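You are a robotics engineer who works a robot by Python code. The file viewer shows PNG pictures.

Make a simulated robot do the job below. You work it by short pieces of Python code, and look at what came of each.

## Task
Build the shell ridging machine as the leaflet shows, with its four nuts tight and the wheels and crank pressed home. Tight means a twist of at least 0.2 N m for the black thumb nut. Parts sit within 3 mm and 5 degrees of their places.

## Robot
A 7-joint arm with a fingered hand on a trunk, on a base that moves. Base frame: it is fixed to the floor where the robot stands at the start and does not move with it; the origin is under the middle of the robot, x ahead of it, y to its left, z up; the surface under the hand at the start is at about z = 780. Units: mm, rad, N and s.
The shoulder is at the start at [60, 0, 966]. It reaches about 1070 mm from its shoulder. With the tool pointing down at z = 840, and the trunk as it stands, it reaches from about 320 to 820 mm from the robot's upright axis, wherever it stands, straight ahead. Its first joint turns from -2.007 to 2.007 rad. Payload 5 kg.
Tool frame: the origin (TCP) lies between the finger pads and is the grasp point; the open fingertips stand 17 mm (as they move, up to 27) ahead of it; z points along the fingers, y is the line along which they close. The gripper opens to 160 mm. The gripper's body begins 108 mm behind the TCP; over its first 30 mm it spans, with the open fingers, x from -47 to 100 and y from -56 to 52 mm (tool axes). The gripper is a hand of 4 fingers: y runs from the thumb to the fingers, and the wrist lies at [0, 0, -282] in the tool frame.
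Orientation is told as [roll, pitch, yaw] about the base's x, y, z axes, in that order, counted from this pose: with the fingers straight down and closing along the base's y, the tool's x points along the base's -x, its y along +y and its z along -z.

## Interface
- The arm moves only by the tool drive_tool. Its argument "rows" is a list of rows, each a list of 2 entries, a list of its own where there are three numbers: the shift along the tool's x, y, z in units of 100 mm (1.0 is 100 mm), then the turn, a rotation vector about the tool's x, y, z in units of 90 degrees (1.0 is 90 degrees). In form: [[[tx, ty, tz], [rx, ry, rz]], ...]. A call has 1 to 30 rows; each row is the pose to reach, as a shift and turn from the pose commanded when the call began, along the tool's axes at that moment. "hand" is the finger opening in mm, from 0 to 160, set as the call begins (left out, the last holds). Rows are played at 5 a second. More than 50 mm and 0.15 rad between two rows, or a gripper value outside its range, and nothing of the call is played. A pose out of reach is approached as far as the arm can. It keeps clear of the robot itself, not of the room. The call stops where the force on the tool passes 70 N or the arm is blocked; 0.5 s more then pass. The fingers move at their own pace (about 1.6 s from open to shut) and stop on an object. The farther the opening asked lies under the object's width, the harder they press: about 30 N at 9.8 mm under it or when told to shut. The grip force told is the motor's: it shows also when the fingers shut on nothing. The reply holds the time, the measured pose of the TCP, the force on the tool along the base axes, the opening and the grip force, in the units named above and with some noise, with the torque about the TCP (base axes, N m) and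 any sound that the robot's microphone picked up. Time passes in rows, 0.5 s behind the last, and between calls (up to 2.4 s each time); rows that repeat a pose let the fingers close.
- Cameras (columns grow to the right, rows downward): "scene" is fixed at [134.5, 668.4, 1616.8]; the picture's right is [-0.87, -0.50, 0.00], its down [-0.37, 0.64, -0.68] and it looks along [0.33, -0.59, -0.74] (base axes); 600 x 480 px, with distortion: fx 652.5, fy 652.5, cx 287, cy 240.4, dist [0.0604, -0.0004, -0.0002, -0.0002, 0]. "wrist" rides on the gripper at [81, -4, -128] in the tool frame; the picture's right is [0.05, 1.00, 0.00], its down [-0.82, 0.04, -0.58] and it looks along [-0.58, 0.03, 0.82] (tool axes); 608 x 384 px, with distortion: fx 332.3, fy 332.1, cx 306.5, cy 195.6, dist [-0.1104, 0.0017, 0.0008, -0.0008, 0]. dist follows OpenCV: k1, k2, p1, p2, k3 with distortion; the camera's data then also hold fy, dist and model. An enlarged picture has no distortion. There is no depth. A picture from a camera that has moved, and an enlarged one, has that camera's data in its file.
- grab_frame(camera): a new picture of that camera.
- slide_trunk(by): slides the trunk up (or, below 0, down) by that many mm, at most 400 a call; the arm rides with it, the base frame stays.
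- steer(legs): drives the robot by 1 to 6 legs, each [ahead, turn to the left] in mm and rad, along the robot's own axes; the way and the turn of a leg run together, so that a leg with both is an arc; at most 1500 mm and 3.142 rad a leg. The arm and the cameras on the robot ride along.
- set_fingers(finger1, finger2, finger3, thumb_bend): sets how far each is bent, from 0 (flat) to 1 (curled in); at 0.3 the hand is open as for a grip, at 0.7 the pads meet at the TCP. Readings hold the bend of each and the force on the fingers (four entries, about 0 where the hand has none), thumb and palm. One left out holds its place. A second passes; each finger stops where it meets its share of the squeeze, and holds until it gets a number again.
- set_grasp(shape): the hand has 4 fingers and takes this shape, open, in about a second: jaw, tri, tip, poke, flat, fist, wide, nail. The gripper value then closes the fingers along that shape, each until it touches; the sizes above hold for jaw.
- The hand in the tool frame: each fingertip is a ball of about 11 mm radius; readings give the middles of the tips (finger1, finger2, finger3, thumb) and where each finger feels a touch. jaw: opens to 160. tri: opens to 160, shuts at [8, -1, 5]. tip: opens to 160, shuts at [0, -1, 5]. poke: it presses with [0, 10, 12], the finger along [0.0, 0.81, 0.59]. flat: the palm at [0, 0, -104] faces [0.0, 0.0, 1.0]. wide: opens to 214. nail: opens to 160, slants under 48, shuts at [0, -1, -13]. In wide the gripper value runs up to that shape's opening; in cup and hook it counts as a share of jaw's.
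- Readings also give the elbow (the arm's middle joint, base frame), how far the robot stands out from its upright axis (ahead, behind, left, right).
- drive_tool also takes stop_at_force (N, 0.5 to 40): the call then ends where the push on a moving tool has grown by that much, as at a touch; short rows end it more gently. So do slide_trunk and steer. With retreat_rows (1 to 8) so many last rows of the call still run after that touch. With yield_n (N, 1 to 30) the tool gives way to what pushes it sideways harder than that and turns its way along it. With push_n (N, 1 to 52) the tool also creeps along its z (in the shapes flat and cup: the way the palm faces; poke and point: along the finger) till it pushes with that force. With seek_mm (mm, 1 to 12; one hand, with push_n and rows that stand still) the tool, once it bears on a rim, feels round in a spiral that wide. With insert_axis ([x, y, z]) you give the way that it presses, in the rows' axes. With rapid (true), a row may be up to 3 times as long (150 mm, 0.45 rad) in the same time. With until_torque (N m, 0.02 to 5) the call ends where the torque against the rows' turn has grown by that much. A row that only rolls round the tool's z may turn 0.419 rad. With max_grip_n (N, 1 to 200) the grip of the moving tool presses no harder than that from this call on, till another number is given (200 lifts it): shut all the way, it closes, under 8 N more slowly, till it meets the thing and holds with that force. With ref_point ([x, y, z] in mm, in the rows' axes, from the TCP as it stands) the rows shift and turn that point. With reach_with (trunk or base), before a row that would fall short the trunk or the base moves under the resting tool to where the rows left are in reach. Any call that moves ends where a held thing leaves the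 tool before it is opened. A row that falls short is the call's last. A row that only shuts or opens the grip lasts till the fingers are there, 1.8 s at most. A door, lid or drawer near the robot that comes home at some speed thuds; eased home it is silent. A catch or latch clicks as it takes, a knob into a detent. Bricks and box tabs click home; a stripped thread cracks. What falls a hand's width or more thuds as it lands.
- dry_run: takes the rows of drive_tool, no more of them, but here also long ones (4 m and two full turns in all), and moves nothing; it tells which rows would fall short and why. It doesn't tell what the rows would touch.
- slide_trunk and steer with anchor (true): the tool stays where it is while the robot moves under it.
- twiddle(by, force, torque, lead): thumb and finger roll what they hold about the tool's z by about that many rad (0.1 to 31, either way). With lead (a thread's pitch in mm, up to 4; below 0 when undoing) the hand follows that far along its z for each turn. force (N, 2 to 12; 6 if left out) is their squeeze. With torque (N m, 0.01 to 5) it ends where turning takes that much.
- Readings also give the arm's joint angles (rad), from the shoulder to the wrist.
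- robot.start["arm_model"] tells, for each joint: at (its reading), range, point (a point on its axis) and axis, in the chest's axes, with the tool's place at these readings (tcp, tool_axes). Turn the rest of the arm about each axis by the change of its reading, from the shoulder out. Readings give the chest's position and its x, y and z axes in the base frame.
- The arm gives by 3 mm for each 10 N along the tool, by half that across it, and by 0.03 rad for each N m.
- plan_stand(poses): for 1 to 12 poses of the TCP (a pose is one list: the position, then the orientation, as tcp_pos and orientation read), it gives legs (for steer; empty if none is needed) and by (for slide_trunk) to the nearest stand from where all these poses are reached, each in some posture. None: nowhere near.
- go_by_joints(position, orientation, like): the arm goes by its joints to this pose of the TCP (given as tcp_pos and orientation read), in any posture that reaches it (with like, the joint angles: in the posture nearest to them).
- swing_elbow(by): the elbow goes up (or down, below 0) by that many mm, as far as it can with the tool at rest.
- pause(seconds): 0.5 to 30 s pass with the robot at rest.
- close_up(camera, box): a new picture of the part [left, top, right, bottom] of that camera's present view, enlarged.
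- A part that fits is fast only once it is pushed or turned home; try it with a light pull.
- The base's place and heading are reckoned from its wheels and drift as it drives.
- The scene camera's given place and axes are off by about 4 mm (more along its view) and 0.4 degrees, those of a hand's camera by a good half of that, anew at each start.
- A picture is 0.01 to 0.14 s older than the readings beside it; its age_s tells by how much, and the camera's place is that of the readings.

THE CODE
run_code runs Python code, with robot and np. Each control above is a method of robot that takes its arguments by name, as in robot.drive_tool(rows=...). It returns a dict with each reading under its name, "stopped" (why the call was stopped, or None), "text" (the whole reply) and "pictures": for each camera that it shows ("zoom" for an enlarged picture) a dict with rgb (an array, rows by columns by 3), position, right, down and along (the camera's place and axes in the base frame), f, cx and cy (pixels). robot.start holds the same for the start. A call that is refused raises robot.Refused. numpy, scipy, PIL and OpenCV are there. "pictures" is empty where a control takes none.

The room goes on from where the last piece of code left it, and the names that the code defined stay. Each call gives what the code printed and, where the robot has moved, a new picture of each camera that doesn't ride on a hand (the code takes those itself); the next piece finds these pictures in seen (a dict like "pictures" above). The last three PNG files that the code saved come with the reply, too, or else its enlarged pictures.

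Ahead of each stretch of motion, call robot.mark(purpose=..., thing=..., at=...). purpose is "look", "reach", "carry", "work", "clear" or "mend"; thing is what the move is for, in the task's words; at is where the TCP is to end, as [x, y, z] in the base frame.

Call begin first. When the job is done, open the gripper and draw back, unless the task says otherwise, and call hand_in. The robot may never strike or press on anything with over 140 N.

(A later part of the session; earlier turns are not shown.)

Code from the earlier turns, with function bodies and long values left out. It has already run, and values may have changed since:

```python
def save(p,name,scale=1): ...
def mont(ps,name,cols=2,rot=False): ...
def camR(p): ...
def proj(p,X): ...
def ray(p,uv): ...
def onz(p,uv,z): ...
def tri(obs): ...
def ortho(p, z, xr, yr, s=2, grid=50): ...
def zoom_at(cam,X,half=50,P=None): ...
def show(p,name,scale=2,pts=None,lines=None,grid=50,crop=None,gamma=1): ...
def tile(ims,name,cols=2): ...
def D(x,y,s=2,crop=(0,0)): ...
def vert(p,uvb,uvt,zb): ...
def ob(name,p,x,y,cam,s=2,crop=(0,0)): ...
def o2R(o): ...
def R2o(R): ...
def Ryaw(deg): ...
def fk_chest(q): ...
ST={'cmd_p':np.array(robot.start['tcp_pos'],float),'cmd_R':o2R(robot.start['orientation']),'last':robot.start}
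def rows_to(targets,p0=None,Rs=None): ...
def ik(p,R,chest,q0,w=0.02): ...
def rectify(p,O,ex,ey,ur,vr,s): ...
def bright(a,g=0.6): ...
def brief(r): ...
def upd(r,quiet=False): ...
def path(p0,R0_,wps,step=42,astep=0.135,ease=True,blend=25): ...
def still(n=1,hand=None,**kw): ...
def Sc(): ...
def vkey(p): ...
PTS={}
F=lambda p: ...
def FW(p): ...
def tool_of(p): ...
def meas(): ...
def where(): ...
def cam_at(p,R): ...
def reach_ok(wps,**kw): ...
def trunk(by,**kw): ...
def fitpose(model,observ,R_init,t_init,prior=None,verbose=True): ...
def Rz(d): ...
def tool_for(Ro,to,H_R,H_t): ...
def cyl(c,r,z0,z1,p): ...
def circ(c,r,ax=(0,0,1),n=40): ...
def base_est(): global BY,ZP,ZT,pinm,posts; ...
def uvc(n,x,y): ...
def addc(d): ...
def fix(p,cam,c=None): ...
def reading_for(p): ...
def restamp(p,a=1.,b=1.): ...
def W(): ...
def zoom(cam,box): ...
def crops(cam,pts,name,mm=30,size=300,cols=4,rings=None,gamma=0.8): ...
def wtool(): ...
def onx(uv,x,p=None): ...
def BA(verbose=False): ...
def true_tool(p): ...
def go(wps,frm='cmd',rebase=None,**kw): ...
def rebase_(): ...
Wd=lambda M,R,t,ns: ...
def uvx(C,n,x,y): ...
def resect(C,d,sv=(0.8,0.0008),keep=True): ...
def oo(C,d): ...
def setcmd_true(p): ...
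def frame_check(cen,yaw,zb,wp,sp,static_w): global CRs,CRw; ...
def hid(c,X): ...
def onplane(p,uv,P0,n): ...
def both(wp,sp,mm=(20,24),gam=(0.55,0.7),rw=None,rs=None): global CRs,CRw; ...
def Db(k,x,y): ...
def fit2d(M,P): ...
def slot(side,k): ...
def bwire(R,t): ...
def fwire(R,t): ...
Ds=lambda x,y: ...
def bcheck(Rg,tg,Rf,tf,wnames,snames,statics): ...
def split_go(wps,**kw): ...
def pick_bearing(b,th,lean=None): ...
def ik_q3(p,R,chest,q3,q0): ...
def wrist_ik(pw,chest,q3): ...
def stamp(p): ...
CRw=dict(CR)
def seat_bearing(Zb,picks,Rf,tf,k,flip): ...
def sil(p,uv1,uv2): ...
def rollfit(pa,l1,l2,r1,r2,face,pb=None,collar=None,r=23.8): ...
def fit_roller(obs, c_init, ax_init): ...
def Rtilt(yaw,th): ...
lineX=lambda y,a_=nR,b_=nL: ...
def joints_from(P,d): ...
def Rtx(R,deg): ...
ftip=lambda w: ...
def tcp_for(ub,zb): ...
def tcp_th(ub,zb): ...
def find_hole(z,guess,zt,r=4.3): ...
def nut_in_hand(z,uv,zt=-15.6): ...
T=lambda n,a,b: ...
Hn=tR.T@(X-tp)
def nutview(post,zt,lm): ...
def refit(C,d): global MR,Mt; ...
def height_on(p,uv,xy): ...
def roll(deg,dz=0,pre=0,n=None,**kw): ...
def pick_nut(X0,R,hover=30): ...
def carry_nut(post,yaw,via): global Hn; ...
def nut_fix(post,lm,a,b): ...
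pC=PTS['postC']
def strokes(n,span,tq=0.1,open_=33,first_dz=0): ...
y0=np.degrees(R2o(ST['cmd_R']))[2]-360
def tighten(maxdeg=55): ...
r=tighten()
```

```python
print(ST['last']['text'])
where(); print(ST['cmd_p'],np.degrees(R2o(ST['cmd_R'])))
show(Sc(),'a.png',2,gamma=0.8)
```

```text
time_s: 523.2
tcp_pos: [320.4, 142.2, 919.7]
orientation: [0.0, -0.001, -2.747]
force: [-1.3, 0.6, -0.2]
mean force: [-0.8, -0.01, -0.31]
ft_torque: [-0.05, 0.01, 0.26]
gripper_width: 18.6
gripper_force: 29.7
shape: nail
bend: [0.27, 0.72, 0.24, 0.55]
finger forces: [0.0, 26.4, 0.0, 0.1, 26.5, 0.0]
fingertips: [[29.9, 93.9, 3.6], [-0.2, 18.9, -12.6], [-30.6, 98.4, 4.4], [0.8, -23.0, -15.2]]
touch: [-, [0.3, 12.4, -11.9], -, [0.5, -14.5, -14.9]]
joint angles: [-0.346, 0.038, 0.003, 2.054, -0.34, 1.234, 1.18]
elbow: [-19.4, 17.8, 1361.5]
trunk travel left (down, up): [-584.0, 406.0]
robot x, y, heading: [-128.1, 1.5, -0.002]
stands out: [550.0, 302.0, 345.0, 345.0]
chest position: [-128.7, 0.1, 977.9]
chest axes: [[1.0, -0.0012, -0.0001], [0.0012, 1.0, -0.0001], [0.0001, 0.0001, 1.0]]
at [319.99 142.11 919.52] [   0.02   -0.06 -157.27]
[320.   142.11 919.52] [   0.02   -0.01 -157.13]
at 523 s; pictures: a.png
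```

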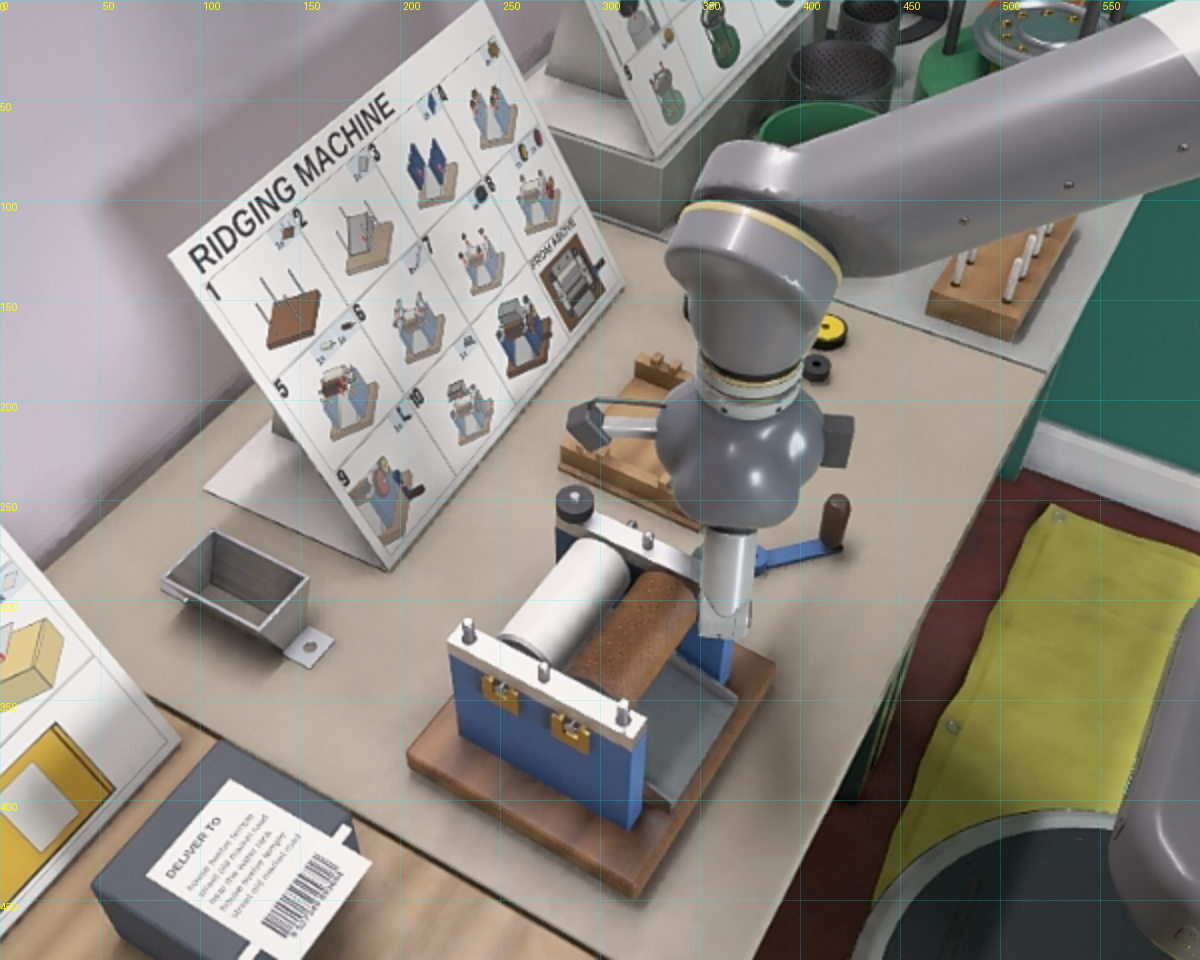

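```python
HV=[]
def hview(tag):
    w=W(); tp,tR=true_tool(w); c=tp-tR[:,2]*150
    P=Sc(); HV.append(dict(tag=tag,z=zoom_at('scene',c,150,F(P)),p=tp,R=tR,tips=ST['last']['fingertips'],q=ST['last']['joint angles'],elbow=ST['last']['elbow']))
hview('C-157')
r=roll(4,n=2); r=upd(robot.pause(seconds=0.5))
r=still(1,hand=37); rebase_(); pm,Rm=ST['cmd_p'].copy(),ST['cmd_R'].copy()
RnB=Ryaw(-220); GB=PTS['nutB']-RnB@np.array([0,-1.5,0]); GB[2]=780
w1=[(pm+[0,0,33],Rm,16)]; w2=[(np.array([335,60,958.]),Ryaw(-172),38),(np.array([378,-190,915.]),Ryaw(-212),45),(GB+[0,0,70],RnB,35),(GB+[0,0,32],RnB,25)]
if reach_ok(w1+w2+[(GB,RnB)]):
    robot.mark(purpose='clear',thing='nut',at=list(pm+[0,0,33]))
    go(w1,ease=False,quiet=True)
    robot.mark(purpose='reach',thing='nut',at=list(GB))
    r=go(w2,hold=3,max_grip_n=6); hview('B-220')
W74=W(); show(W74,'a.png',2,gamma=0.8); where()
show(zoom('scene',[255,225,395,337]),'b.png',1.5,gamma=0.7)
```

```text
t=524.5 p=[320.3, 142.3, 920.1] o=[  -0.29   -0.17 -161.17] F=[-0.5, -1.7, -2.5] T=[-0.06, -0.07, 0.35] w=18.3 gf=29.5 ff=[0.1, 26.9, 0.0, 0.1, 26.3, 0.1] q=[-0.346, 0.037, 0.0, 2.054, -0.335, 1.236, 1.241]
  touch: [-, [-1.2, 12.0, -11.9], -, [0.9, -14.1, -14.9]] | joints allow a turn about the tool's z of: [1.745, -4.189]
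t=525.0 p=[320.3, 142.3, 920.1] o=[  -0.29   -0.06 -161.17] F=[-0.9, -1.3, -2.2] T=[-0.05, -0.06, 0.35] w=18.3 gf=29.9 ff=[0.0, 26.8, 0.0, 0.0, 26.2, 0.0] q=[-0.346, 0.037, 0.002, 2.054, -0.335, 1.234, 1.241]
  mean force: [-0.65, -0.92, -2.22] | touch: [-, [-1.2, 12.2, -12.0], -, [0.7, -14.1, -15.2]]
t=527.1 p=[320.5, 142.6, 920.0] o=[  -0.34   -0.06 -161.75] F=[0.8, 0.6, 0.0] T=[0.01, 0.03, -0.02] w=37.3 gf=0.1 ff=[0.0, 0.0, 0.1, 0.0, 0.1, 0.0] q=[-0.344, 0.038, 0.0, 2.053, -0.333, 1.236, 1.25]
  mean force: [0.03, -0.27, -0.77] | joints allow a turn about the tool's z of: [1.745, -4.189]
t=531.5 p=[383.0, -232.3, 810.8] o=[  0.     0.23 139.86] F=[-0.7, 0.8, 0.9] T=[0.02, 0.0, 0.0] w=37.3 gf=0.0 ff=[0.0, 0.0, 0.1, 0.1, 0.0, 0.1] q=[0.154, 0.415, -0.384, 1.89, -0.075, 1.018, 1.363]
  mean force: [-0.07, -0.29, -0.09] | joints allow a turn about the tool's z of: [3.316, -5.061]
at [ 382.87 -231.8   811.36] [ -0.     0.16 139.91]
at 532 s; pictures: scene, a.png, b.png
```

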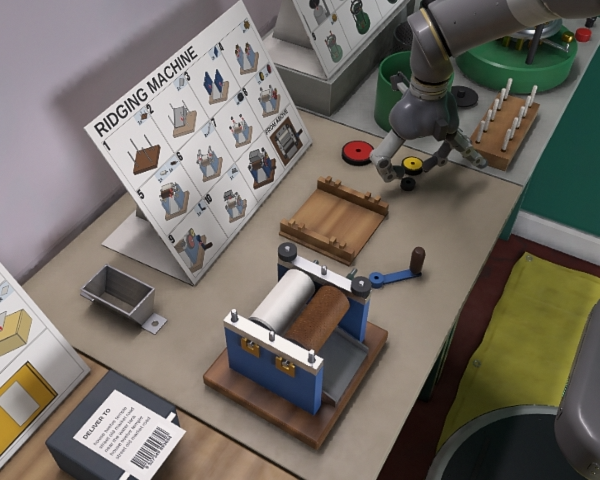

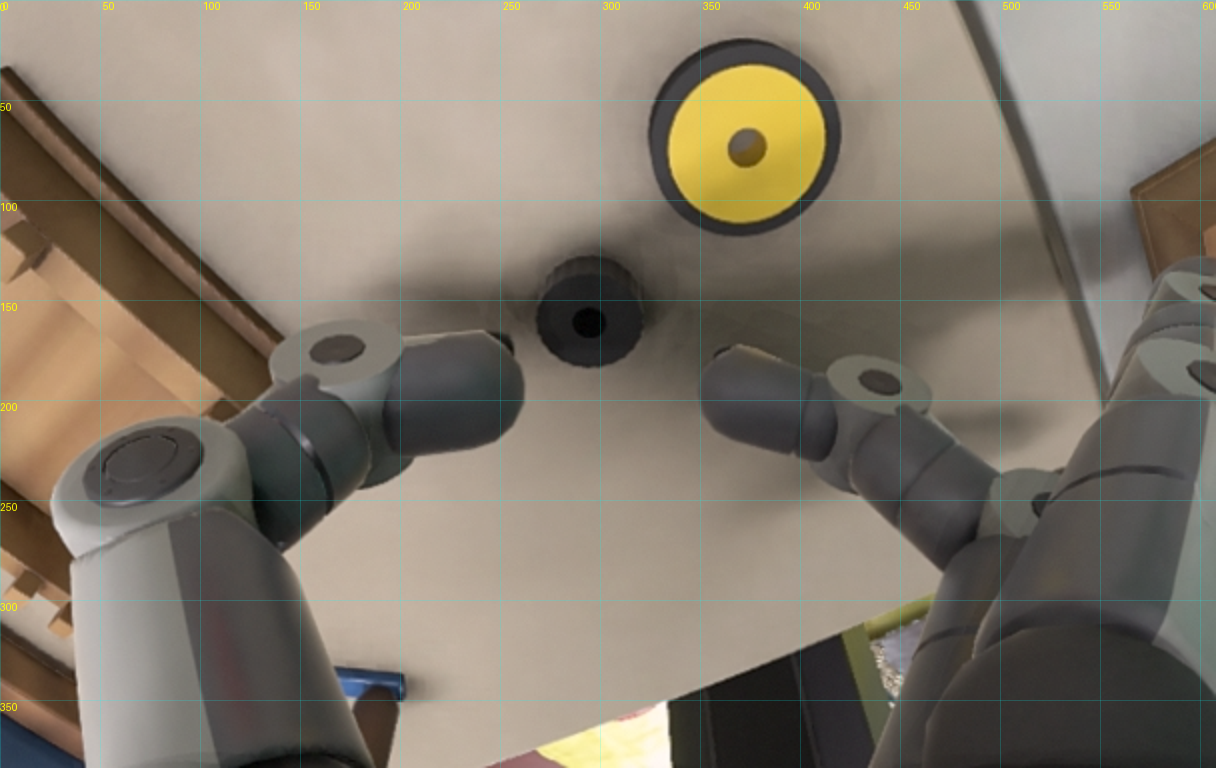

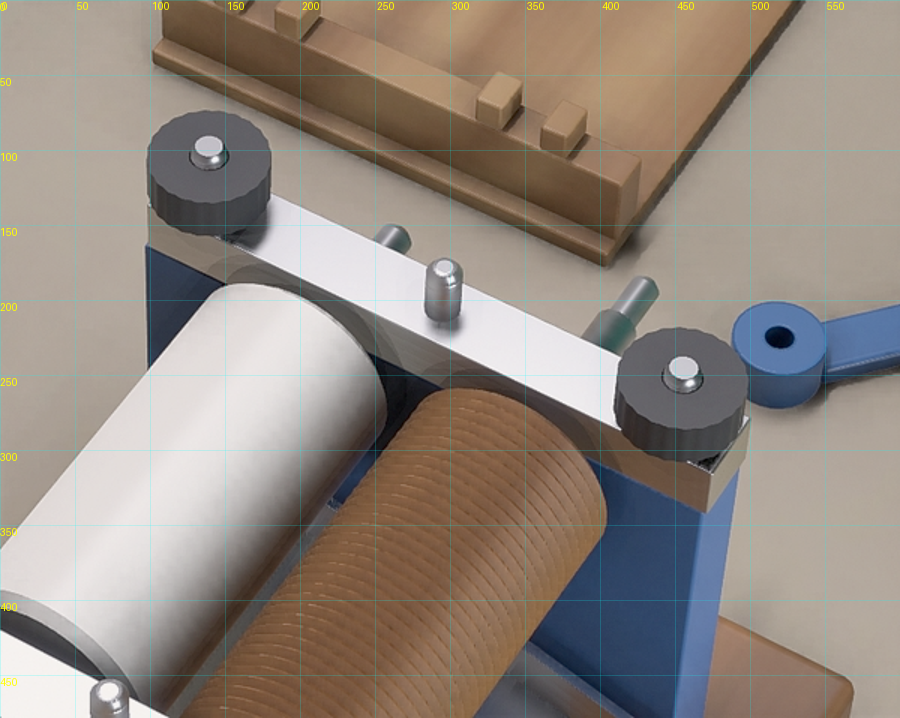

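```python
r=pick_nut(PTS['nutB'],RnB)
Z75=zoom('wrist',[226,130,388,260]); show(Z75,'b.png',1,gamma=0.6)
if r and r['finger forces'][1]>2 and r['gripper_width']>18:
    hview('B-220g')
    pm=ST['cmd_p'].copy()
    via=[(pm+[0,8,70],Ryaw(-205),25),(np.array([392,-140,925.]),Ryaw(-150),25),(np.array([402,-20,965.]),Ryaw(-85),25),(np.array([418,120,972.]),Ryaw(-20),25),(np.array([436,238,962.]),Ryaw(40),25)]
    r=carry_nut('postA',50,via)
    if r:
        hview('A50'); nutview('postA',957.5,['postD','pinR','postC'])
W75=W(); show(W75,'a.png',2,gamma=0.8)
```

```text
nut at [ 386.52 -227.66  795.4 ] 4.300000000000001 229
t=533.8 p=[385.2, -228.0, 780.0] o=[  0.     0.23 139.86] F=[0.0, 0.4, -0.2] T=[-0.01, 0.01, 0.05] w=37.3 gf=0.1 ff=[0.0, 0.1, 0.1, 0.0, 0.0, 0.0] q=[0.159, 0.468, -0.37, 1.909, -0.021, 0.935, 1.374]
  mean force: [-0.08, -0.16, 0.06] | joints allow a turn about the tool's z of: [3.316, -5.061]
t=534.9 p=[385.6, -227.9, 777.8] o=[  0.11   0.23 139.86] F=[-0.6, 0.0, 4.7] T=[0.03, 0.02, 0.03] w=37.6 gf=0.0 ff=[0.0, 3.3, 0.1, 0.0, 1.1, 0.0] q=[0.159, 0.471, -0.368, 1.909, -0.017, 0.93, 1.374]
  mean force: [-0.31, -0.24, 2.2] | touch: [-, [-1.5, 22.5, -1.7], -, [0.0, -30.9, -2.0]] | joints allow a turn about the tool's z of: [3.316, -5.061]
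t=536.4 p=[383.2, -231.7, 779.5] o=[  1.09   0.   139.86] F=[-2.9, -4.0, 6.9] T=[-0.48, 0.62, 0.03] w=22.3 gf=5.9 ff=[1.5, 3.7, 5.8, 0.0, 3.7, 0.0] q=[0.148, 0.473, -0.377, 1.904, -0.038, 0.941, 1.388]
  mean force: [-0.83, -0.68, 3.72] | touch: [[29.8, 115.9, 1.9], [1.7, 11.5, -11.0], [-29.6, 114.6, 1.7], [-2.5, -15.1, -13.5]] | joints allow a turn about the tool's z of: [3.316, -5.061]
in hand [ -0.21  -1.79 -17.3 ] 4.4
NOT IN REACH: would fall short: row 13, 14 (row 13: joint 6, 7 at its end (1 is at the shoulder); short by 1.0 mm and 0.122 rad; another posture of the arm reaches the last pose; with reach_with the robot looks for a place from which the rows are in reach)
fingertips at the last pose, as now bent (base frame): [[340.0, 314.0, 940.0], [427.0, 280.0, 950.0], [380.0, 359.0, 938.0], [461.0, 251.0, 952.0]]
at 538 s; pictures: scene, b.png, a.png
```

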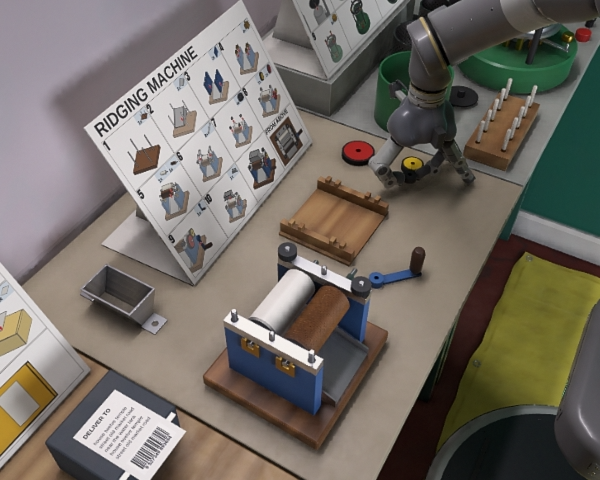

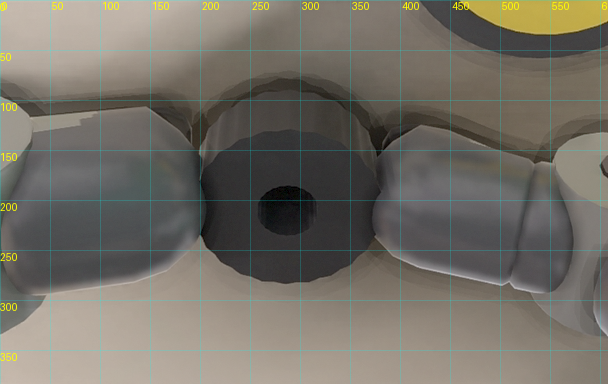

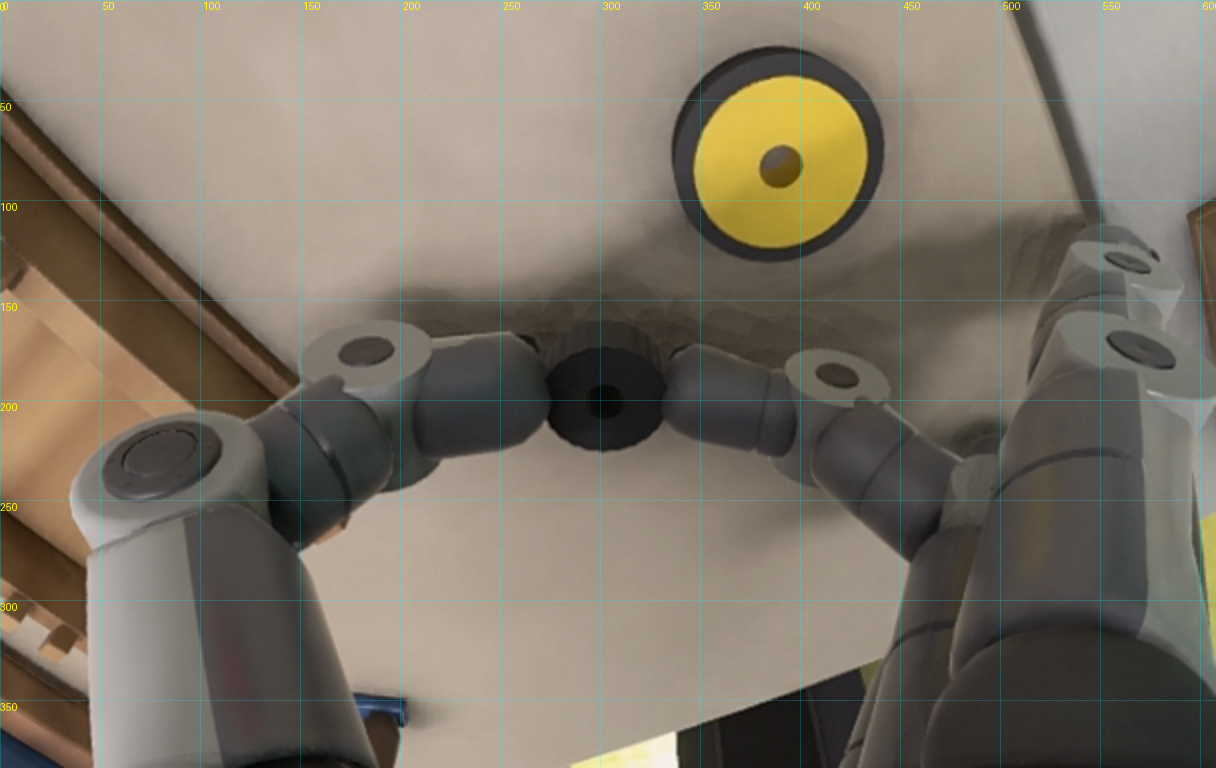

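```python
rebase_(); pm=ST['cmd_p'].copy(); print(pm)
def via_to(post,yaw,early=1.0):
    R1=Ryaw(yaw); T1=np.r_[PTS[post][:2],957.5]-R1@Hn
    pts=[pm+[0,8,50],np.array([392,-140,925.]),np.array([(392+T1[0])/2-10,-20,965.]),np.array([T1[0]-15,120,972.]),T1+[-4,-24,20]]
    fr=np.clip(np.array([0.06,0.26,0.5,0.74,0.97])*early,0,1)
    return [(p,Ryaw(-220+(yaw+220)*f),25) for p,f in zip(pts,fr)]+[(T1+[0,0,9],R1,22),(T1,R1,8)]
for post,yaw,e in [('postA',50,1.0),('postA',50,1.2),('postA',40,1.0),('postA',30,1.0),('postB',60,1.0),('postB',50,1.0)]:
    print(post,yaw,e); go(via_to(post,yaw,e),dry=True)
```

```text
[ 385.39 -229.26  797.55]
postA 50 1.0
38 rows; would fall short: row 13, 14 (row 13: joint 6, 7 at its end (1 is at the shoulder); short by 2.0 mm and 0.122 rad; another posture of the arm reaches the last pose; with reach_with the robot looks for a place from which the rows are in reach)
fingertips at the last pose, as now bent (base frame): [[340.0, 314.0, 940.0], [427.0, 280.0, 950.0], [380.0, 359.0, 938.0], [461.0, 251.0, 952.0]]
postA 50 1.2
40 rows; every row is in reach
fingertips at the last pose, as now bent (base frame): [[340.0, 314.0, 940.0], [427.0, 280.0, 950.0], [380.0, 359.0, 938.0], [461.0, 251.0, 952.0]]
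postA 40 1.0
36 rows; would fall short: row 12, 13, 14 (row 12: joint 6, 7 at its end (1 is at the shoulder); short by 3.0 mm and 0.297 rad; another posture of the arm reaches the last pose; with reach_with the robot looks for a place from which the rows are in reach)
fingertips at the last pose, as now bent (base frame): [[350.0, 331.0, 940.0], [430.0, 283.0, 950.0], [397.0, 369.0, 938.0], [458.0, 248.0, 952.0]]
postA 30 1.0
35 rows; would fall short: row 13, 14 (row 13: joint 6, 7 at its end (1 is at the shoulder); short by 2.0 mm and 0.262 rad; another posture of the arm reaches the last pose; with reach_with the robot looks for a place from which the rows are in reach)
fingertips at the last pose, as now bent (base frame): [[363.0, 346.0, 940.0], [433.0, 285.0, 950.0], [416.0, 375.0, 938.0], [455.0, 246.0, 952.0]]
postB 60 1.0
39 rows; every row is in reach
fingertips at the last pose, as now bent (base frame): [[218.0, 301.0, 940.0], [309.0, 283.0, 950.0], [249.0, 353.0, 938.0], [348.0, 260.0, 952.0]]
postB 50 1.0
38 rows; every row is in reach
fingertips at the last pose, as now bent (base frame): [[225.0, 320.0, 940.0], [311.0, 286.0, 950.0], [264.0, 365.0, 938.0], [346.0, 257.0, 952.0]]
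at 538 s; pictures: scene
```

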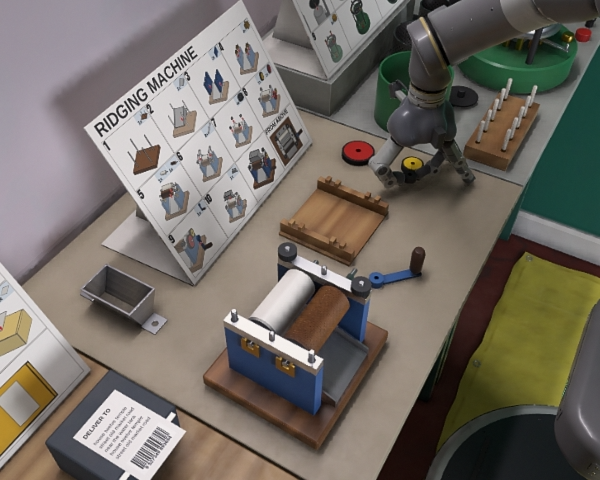

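```python
v=via_to('postA',50,1.0)
r=split_go(v[:3],quiet=True)
if r and not r['stopped']:
    hview('mid-85')
    r=split_go(v[3:],hold=3)
    if r: hview('A50'); nutview('postA',957.5,['postD','pinR','postC']); print(r['elbow'])
W75=W(); show(W75,'a.png',2,gamma=0.8)
```

```text
t=546.3 p=[442.4, 267.4, 937.7] o=[-0.34 -0.06 49.62] F=[-0.2, -0.7, -0.6] T=[0.0, 0.01, -0.03] w=21.8 gf=5.8 ff=[0.0, 5.3, 0.0, 0.0, 5.2, 0.0] q=[-0.147, 0.45, 0.459, 1.497, -0.635, 1.47, -2.227]
  mean force: [-0.13, -0.13, -0.05] | touch: [-, [1.4, 12.0, -11.9], -, [-1.4, -14.0, -13.8]] | joints allow a turn about the tool's z of: [6.283, -0.873]
[127.2, 47.3, 1307.1]
at 546 s; pictures: scene, c.png, a.png
```

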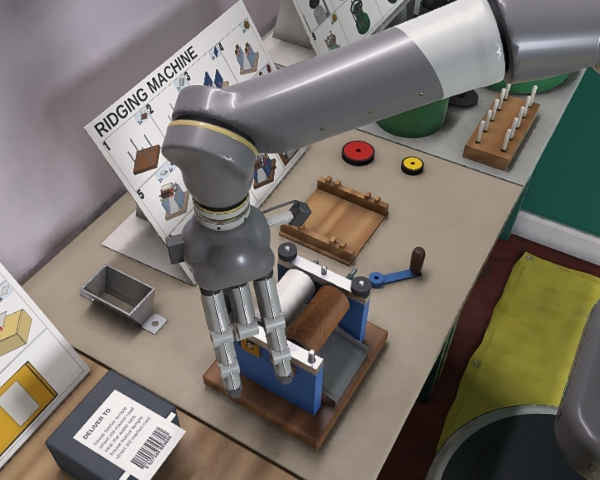

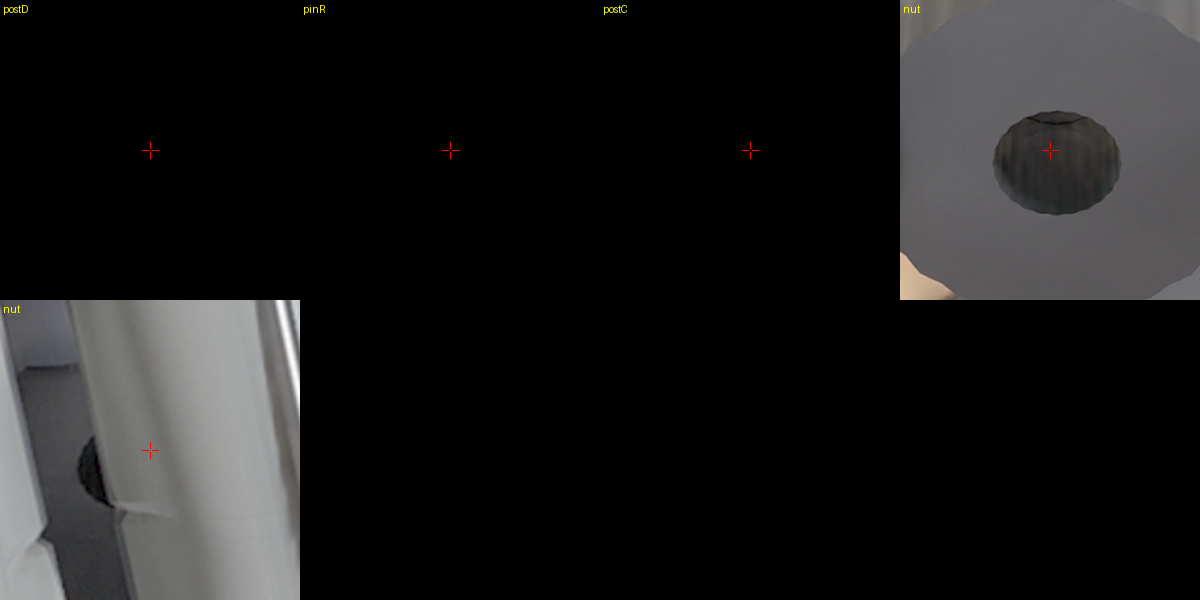

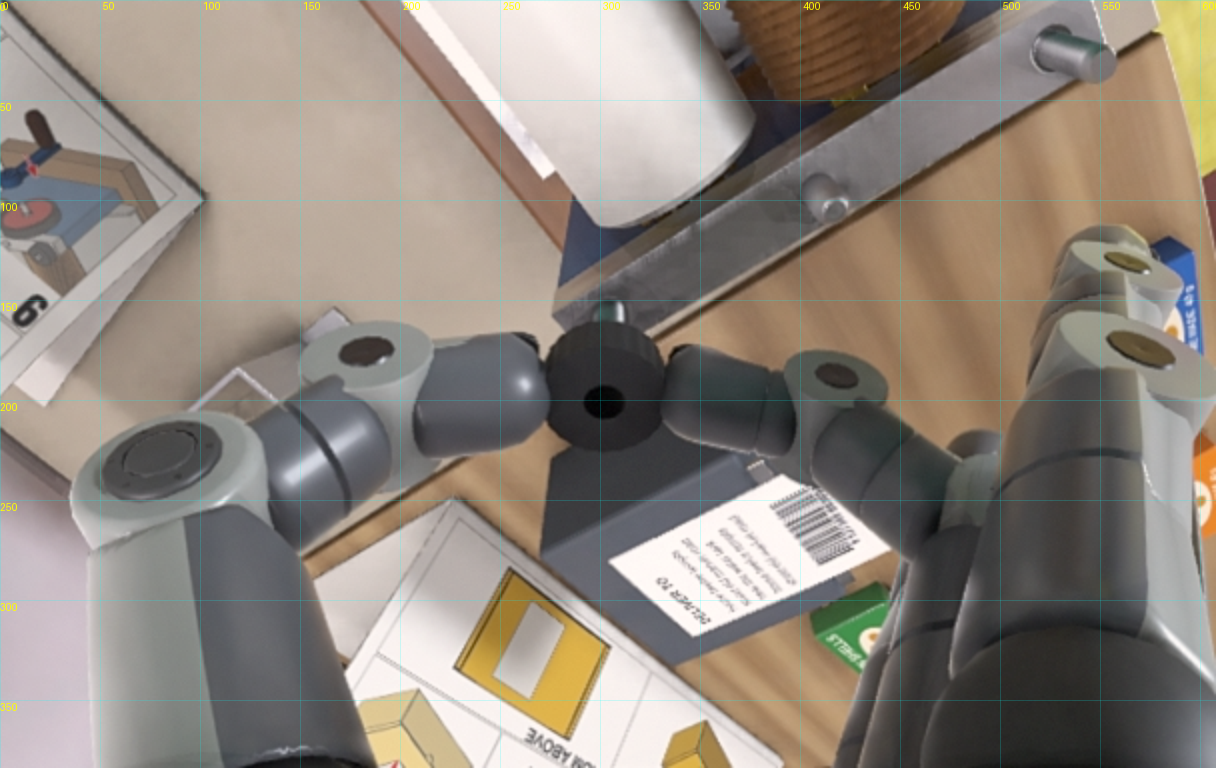

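```python
import inspect
Xs=np.r_[PTS['postA'][:2],955.0]
both({'postB':PTS['postB'],'L_g2':PTS['L_g2'],'L_BL':PTS['L_BL'],'nut':Xs},{'nut':Xs,'postA':PTS['postA'],'postB':PTS['postB']},gam=(0.55,0.55))
w=W(); show(w,'a.png',2,gamma=0.6,pts=[PTS['postB'],PTS['postA'],PTS['L_g2'],PTS['L_BL']])
```

```text
at 546 s; pictures: c.png, a.png
```

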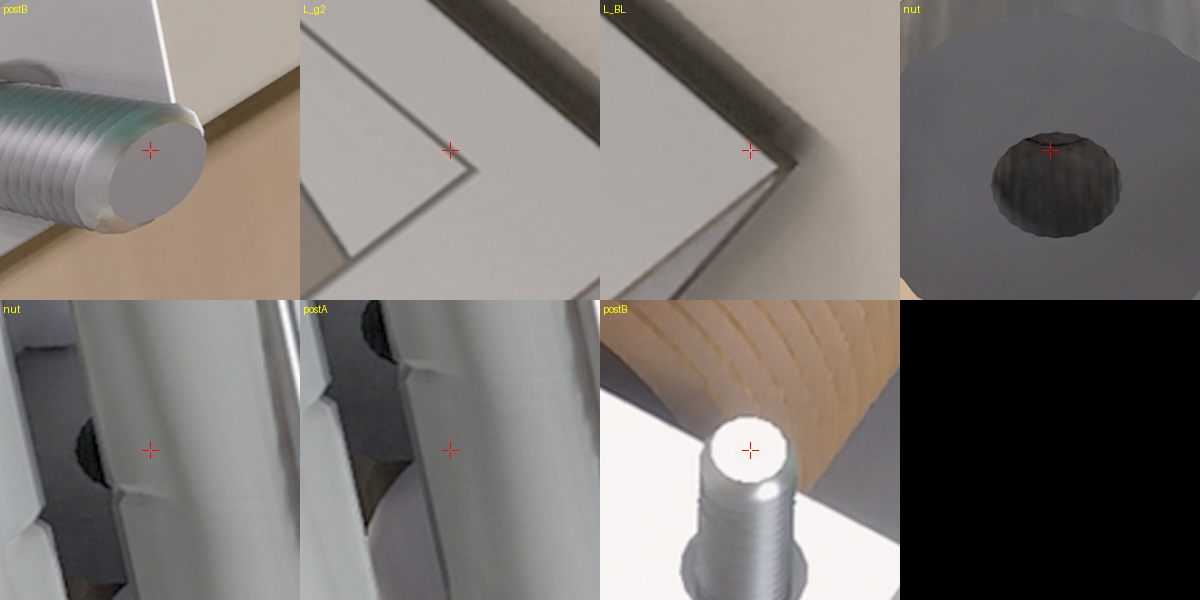

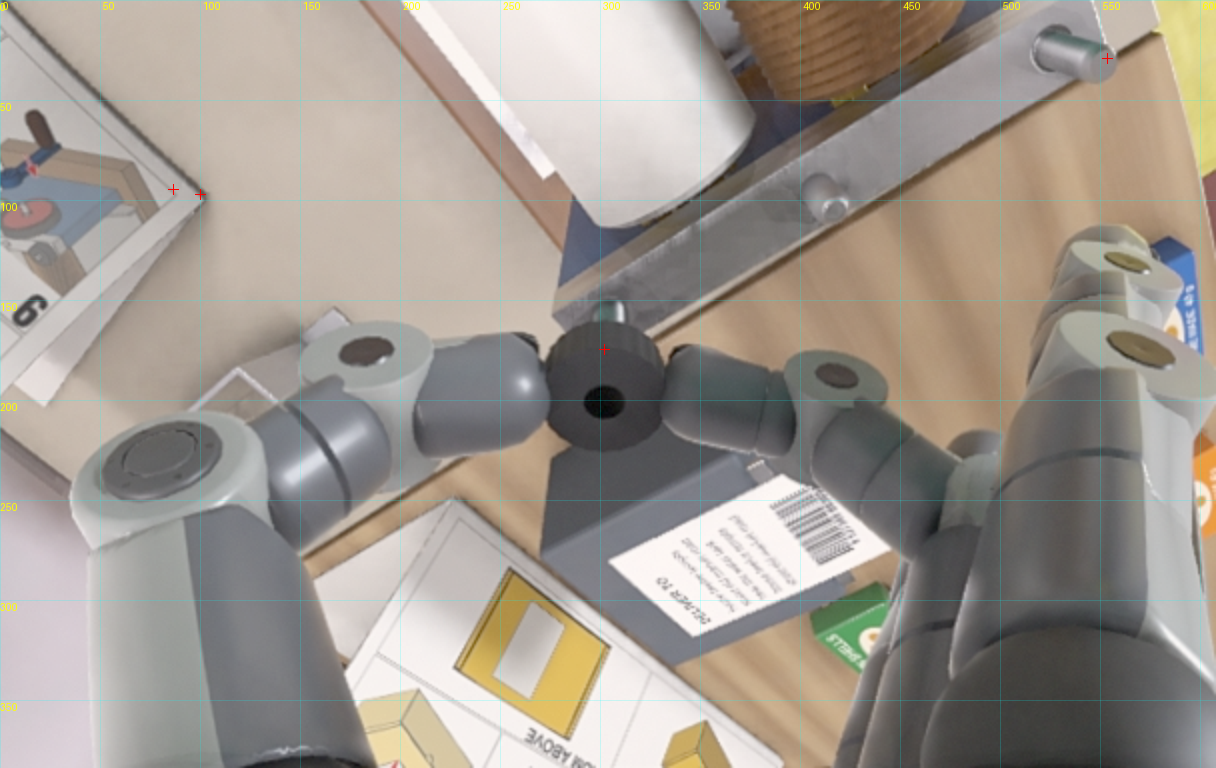

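```python
X,d,tp,tR=nut_fix('postA',{'postB':(158,172),'L_g2':(474,170),'L_BL':(779,166)},(1056.5,185),(129.5,450))
print(tp,ST['cmd_p'])
# check with in-hand estimate
z=CRw['nut'][0]; print('on z', onz(FW(z),uvx(CRw,'nut',1056.5,185),(tp+tR@np.array([0,0,-17.3]))[2]))
```

```text
view [-1.09 -0.98 -0.76] [-0.    0.02  0.01] res [-0.01 -0.06  0.21 -0.15 -0.26  0.17]
nut [443.56 265.34 955.07] [0.07 0.07] in hand [ -0.18  -1.39 -17.11] shift [-1.48 -0.83  0.  ]
[442.48 266.05 937.96] [442.34 267.73 937.9 ]
on z [443.56 265.25 955.25]
at 546 s; pictures: none, as the robot has not moved
```

```python
ST['cmd_p'],ST['cmd_R']=tp.copy(),tR.copy()
R1=Ryaw(50)
T=tp+d
r=go([(T+[0,0,-0.5],R1,2),(np.r_[T[:2],921.5],R1,4)],ease=False,hold=2,stop_at_force=2.5)
where()
nutview('postA',938.7,['postB','L_g2','L_BL'])
```

```text
t=547.9 p=[440.8, 266.2, 921.9] o=[ 0.29  0.23 50.13] F=[-0.5, -0.5, -0.6] T=[0.0, -0.05, -0.01] w=21.5 gf=5.5 ff=[0.0, 5.3, 0.0, 0.0, 5.0, 0.1] q=[-0.141, 0.464, 0.463, 1.52, -0.623, 1.438, -2.224]
  mean force: [-0.46, 0.11, -0.45] | touch: [-, [1.7, 12.7, -11.1], -, [-0.9, -13.9, -14.0]] | joints allow a turn about the tool's z of: [6.283, -0.873]
at [440.94 266.55 922.13] [ 0.31  0.27 50.14]
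at 548 s; pictures: scene, c.png
```

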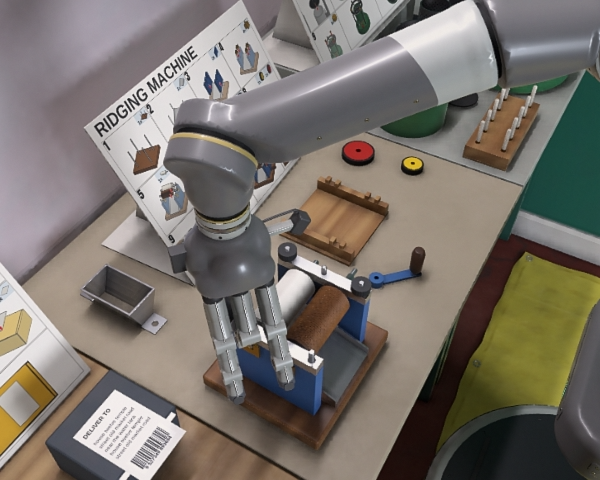

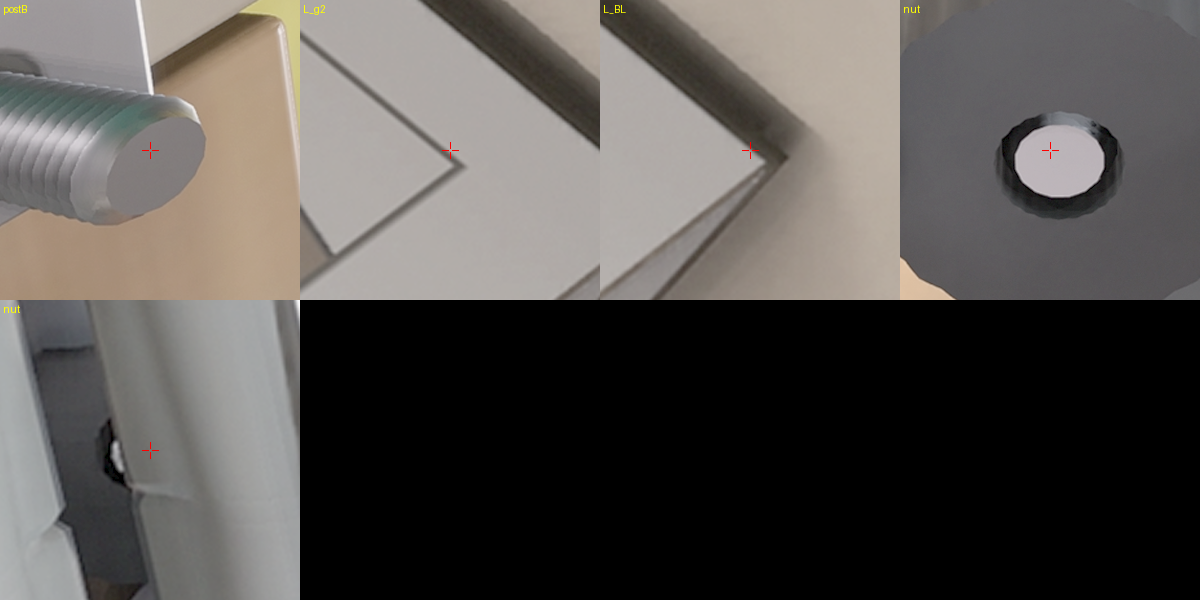

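```python
resect(CRw,{'postB':(155,165),'L_g2':(461,166),'L_BL':(767,162)},keep=False)
tp,tR=true_tool(CRw['nut'][0]); print(tp,ST['cmd_p'])
Xp=onz(FW(CRw['nut'][0]),uvx(CRw,'nut',1060,161),938.7); print('post top',Xp, tR.T@(Xp-tp))
robot.mark(purpose='work',thing='nut',at=[442.1,264.5,919.0])
ST['cmd_p'],ST['cmd_R']=tp.copy(),tR.copy()
r=go([(np.r_[Xp[:2],tp[2]],Ryaw(50),4)],ease=False,hand=17,max_grip_n=12)
r=roll(112,pre=2,hand=17,max_grip_n=12,until_torque=0.1,push_n=2)
where()
nutview('postA',938.7,['postD'])
```

```text
view [-0.6  -0.81 -0.33] [-0.01  0.01  0.  ] res [-0.01 -0.03  0.25 -0.17 -0.28  0.16]
[440.92 265.49 921.93] [441.   265.22 921.5 ]
post top [441.99 264.45 938.7 ] [  0.19  -1.4  -16.77]
t=548.6 p=[441.1, 266.2, 921.8] o=[ 0.   -0.17 50.13] F=[-1.7, 1.1, -0.5] T=[0.01, -0.09, -0.03] w=20.7 gf=11.8 ff=[0.0, 11.1, 0.1, 0.0, 8.9, 0.0] q=[-0.138, 0.461, 0.463, 1.527, -0.618, 1.422, -2.218]
  touch: [-, [1.6, 11.6, -11.6], -, [-1.5, -14.0, -14.8]] | joints allow a turn about the tool's z of: [6.283, -0.873]
t=551.0 p=[444.0, 266.3, 920.4] o=[  0.11  -0.29 -62.05] F=[2.4, 1.5, 2.6] T=[-0.02, 0.03, 0.01] w=21.0 gf=11.9 ff=[0.0, 12.0, 0.1, 0.0, 9.2, 0.1] q=[-0.386, 0.433, 0.127, 1.522, -0.463, 1.407, -0.365]
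  touch: [-, [1.8, 11.3, -12.3], -, [-1.4, -13.9, -13.7]] | joints allow a turn about the tool's z of: [5.061, -2.793]
at [443.93 266.08 920.47] [  0.08  -0.26 -62.02]
at 551 s; pictures: scene, c.png
```

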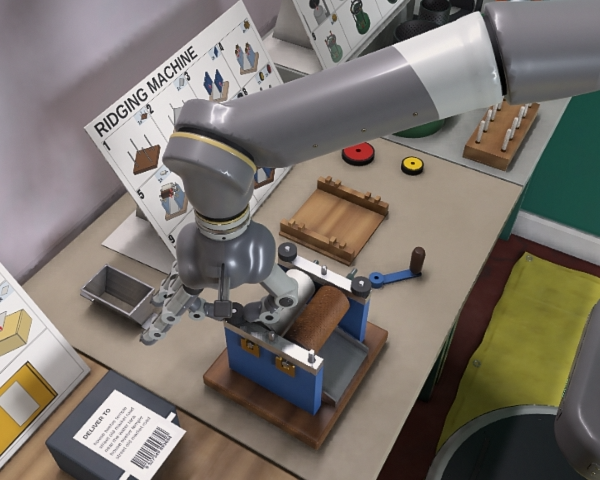

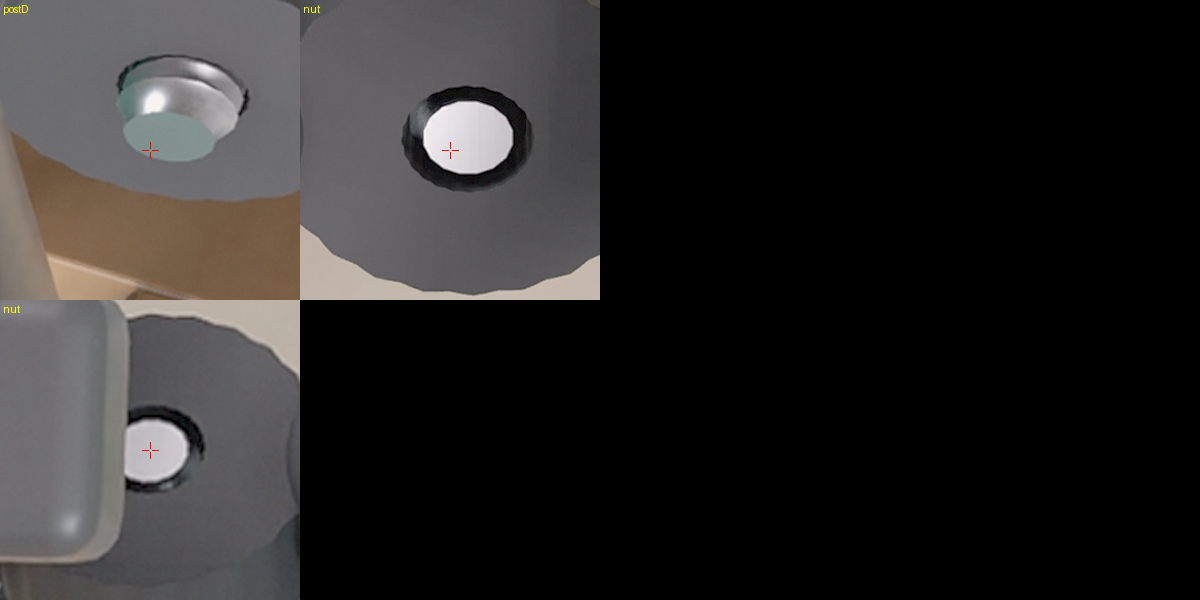

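```python
resect(CRw,{'postD':(169,137)},keep=False)
tp,tR=true_tool(CRw['nut'][0]); Xp=onz(FW(CRw['nut'][0]),uvx(CRw,'nut',468,137),938.7); print(tp,Xp,tR.T@(Xp-tp))
ST['cmd_p']=tp-np.array([0,0,0.8]); ST['cmd_R']=Ryaw(-62)
go([(np.r_[Xp[:2]+(tp-Xp)[:2]*0.5,921.0],Ryaw(-62),4)],ease=False,hand=33,quiet=True)
r=roll(-112)
r=roll(112,pre=2,hand=17,max_grip_n=12,until_torque=0.1)
if not r['stopped']: r=strokes(2,112)
nutview('postA',937.5,['postD'])
```

```text
view [-0.95  0.54 -0.58] [ 0.01  0.01 -0.  ] res [-0.05  0.03]
[443.14 265.47 921.27] [442.08 264.94 938.7 ] [ -0.06  -1.17 -17.43]
t=554.0 p=[441.3, 264.4, 920.1] o=[ 0.    0.17 50.31] F=[0.7, 0.3, 1.0] T=[0.01, 0.02, 0.0] w=33.6 gf=0.0 ff=[0.1, 0.0, 0.0, 0.0, 0.0, 0.1] q=[-0.136, 0.464, 0.468, 1.525, -0.628, 1.429, -2.222]
  joints allow a turn about the tool's z of: [6.283, -0.873]
t=556.4 p=[441.9, 265.5, 922.2] o=[  0.29  -0.34 -62.17] F=[-1.6, 1.1, -0.3] T=[0.01, -0.03, 0.02] w=21.8 gf=11.6 ff=[0.0, 9.1, 0.0, 0.1, 9.6, 0.0] q=[-0.382, 0.429, 0.133, 1.529, -0.464, 1.4, -0.358]
  touch: [-, [1.7, 13.2, -11.7], -, [-0.7, -12.6, -14.0]] | joints allow a turn about the tool's z of: [5.061, -2.793]
t=558.9 p=[443.3, 264.4, 921.2] o=[ 0.11  0.11 50.31] F=[0.4, -0.1, -0.5] T=[0.0, 0.01, -0.02] w=32.7 gf=0.1 ff=[0.0, 0.0, 0.0, 0.1, 0.0, 0.1] q=[-0.131, 0.466, 0.473, 1.525, -0.63, 1.429, -2.218]
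  joints allow a turn about the tool's z of: [6.283, -0.873]
t=561.4 p=[443.2, 265.6, 919.6] o=[ -0.23  -0.06 -62.51] F=[0.8, 1.9, 0.9] T=[0.0, -0.01, 0.04] w=20.6 gf=11.4 ff=[0.0, 10.2, 0.1, 0.0, 8.1, 0.0] q=[-0.377, 0.433, 0.136, 1.522, -0.466, 1.412, -0.361]
  touch: [-, [1.0, 11.6, -11.0], -, [-0.5, -14.0, -13.4]] | joints allow a turn about the tool's z of: [5.061, -2.793]
t=563.9 p=[441.9, 264.1, 920.7] o=[ 0.06 -0.11 50.25] F=[-0.2, -0.9, 0.2] T=[0.0, -0.01, -0.01] w=33.5 gf=0.1 ff=[0.1, 0.1, 0.0, 0.1, 0.1, 0.0] q=[-0.127, 0.464, 0.478, 1.527, -0.63, 1.424, -2.217]
  joints allow a turn about the tool's z of: [6.283, -0.873]
t=566.8 p=[442.7, 267.0, 921.4] o=[  0.17  -0.34 -61.99] F=[2.5, 2.3, -0.2] T=[0.0, -0.01, 0.03] w=21.0 gf=11.7 ff=[0.0, 10.2, 0.0, 0.0, 6.7, 0.0] q=[-0.374, 0.428, 0.143, 1.529, -0.468, 1.4, -0.358]
  touch: [-, [0.9, 13.7, -11.8], -, [-0.9, -12.9, -14.6]] | joints allow a turn about the tool's z of: [5.061, -2.793]
at 567 s; pictures: scene, c.png
```

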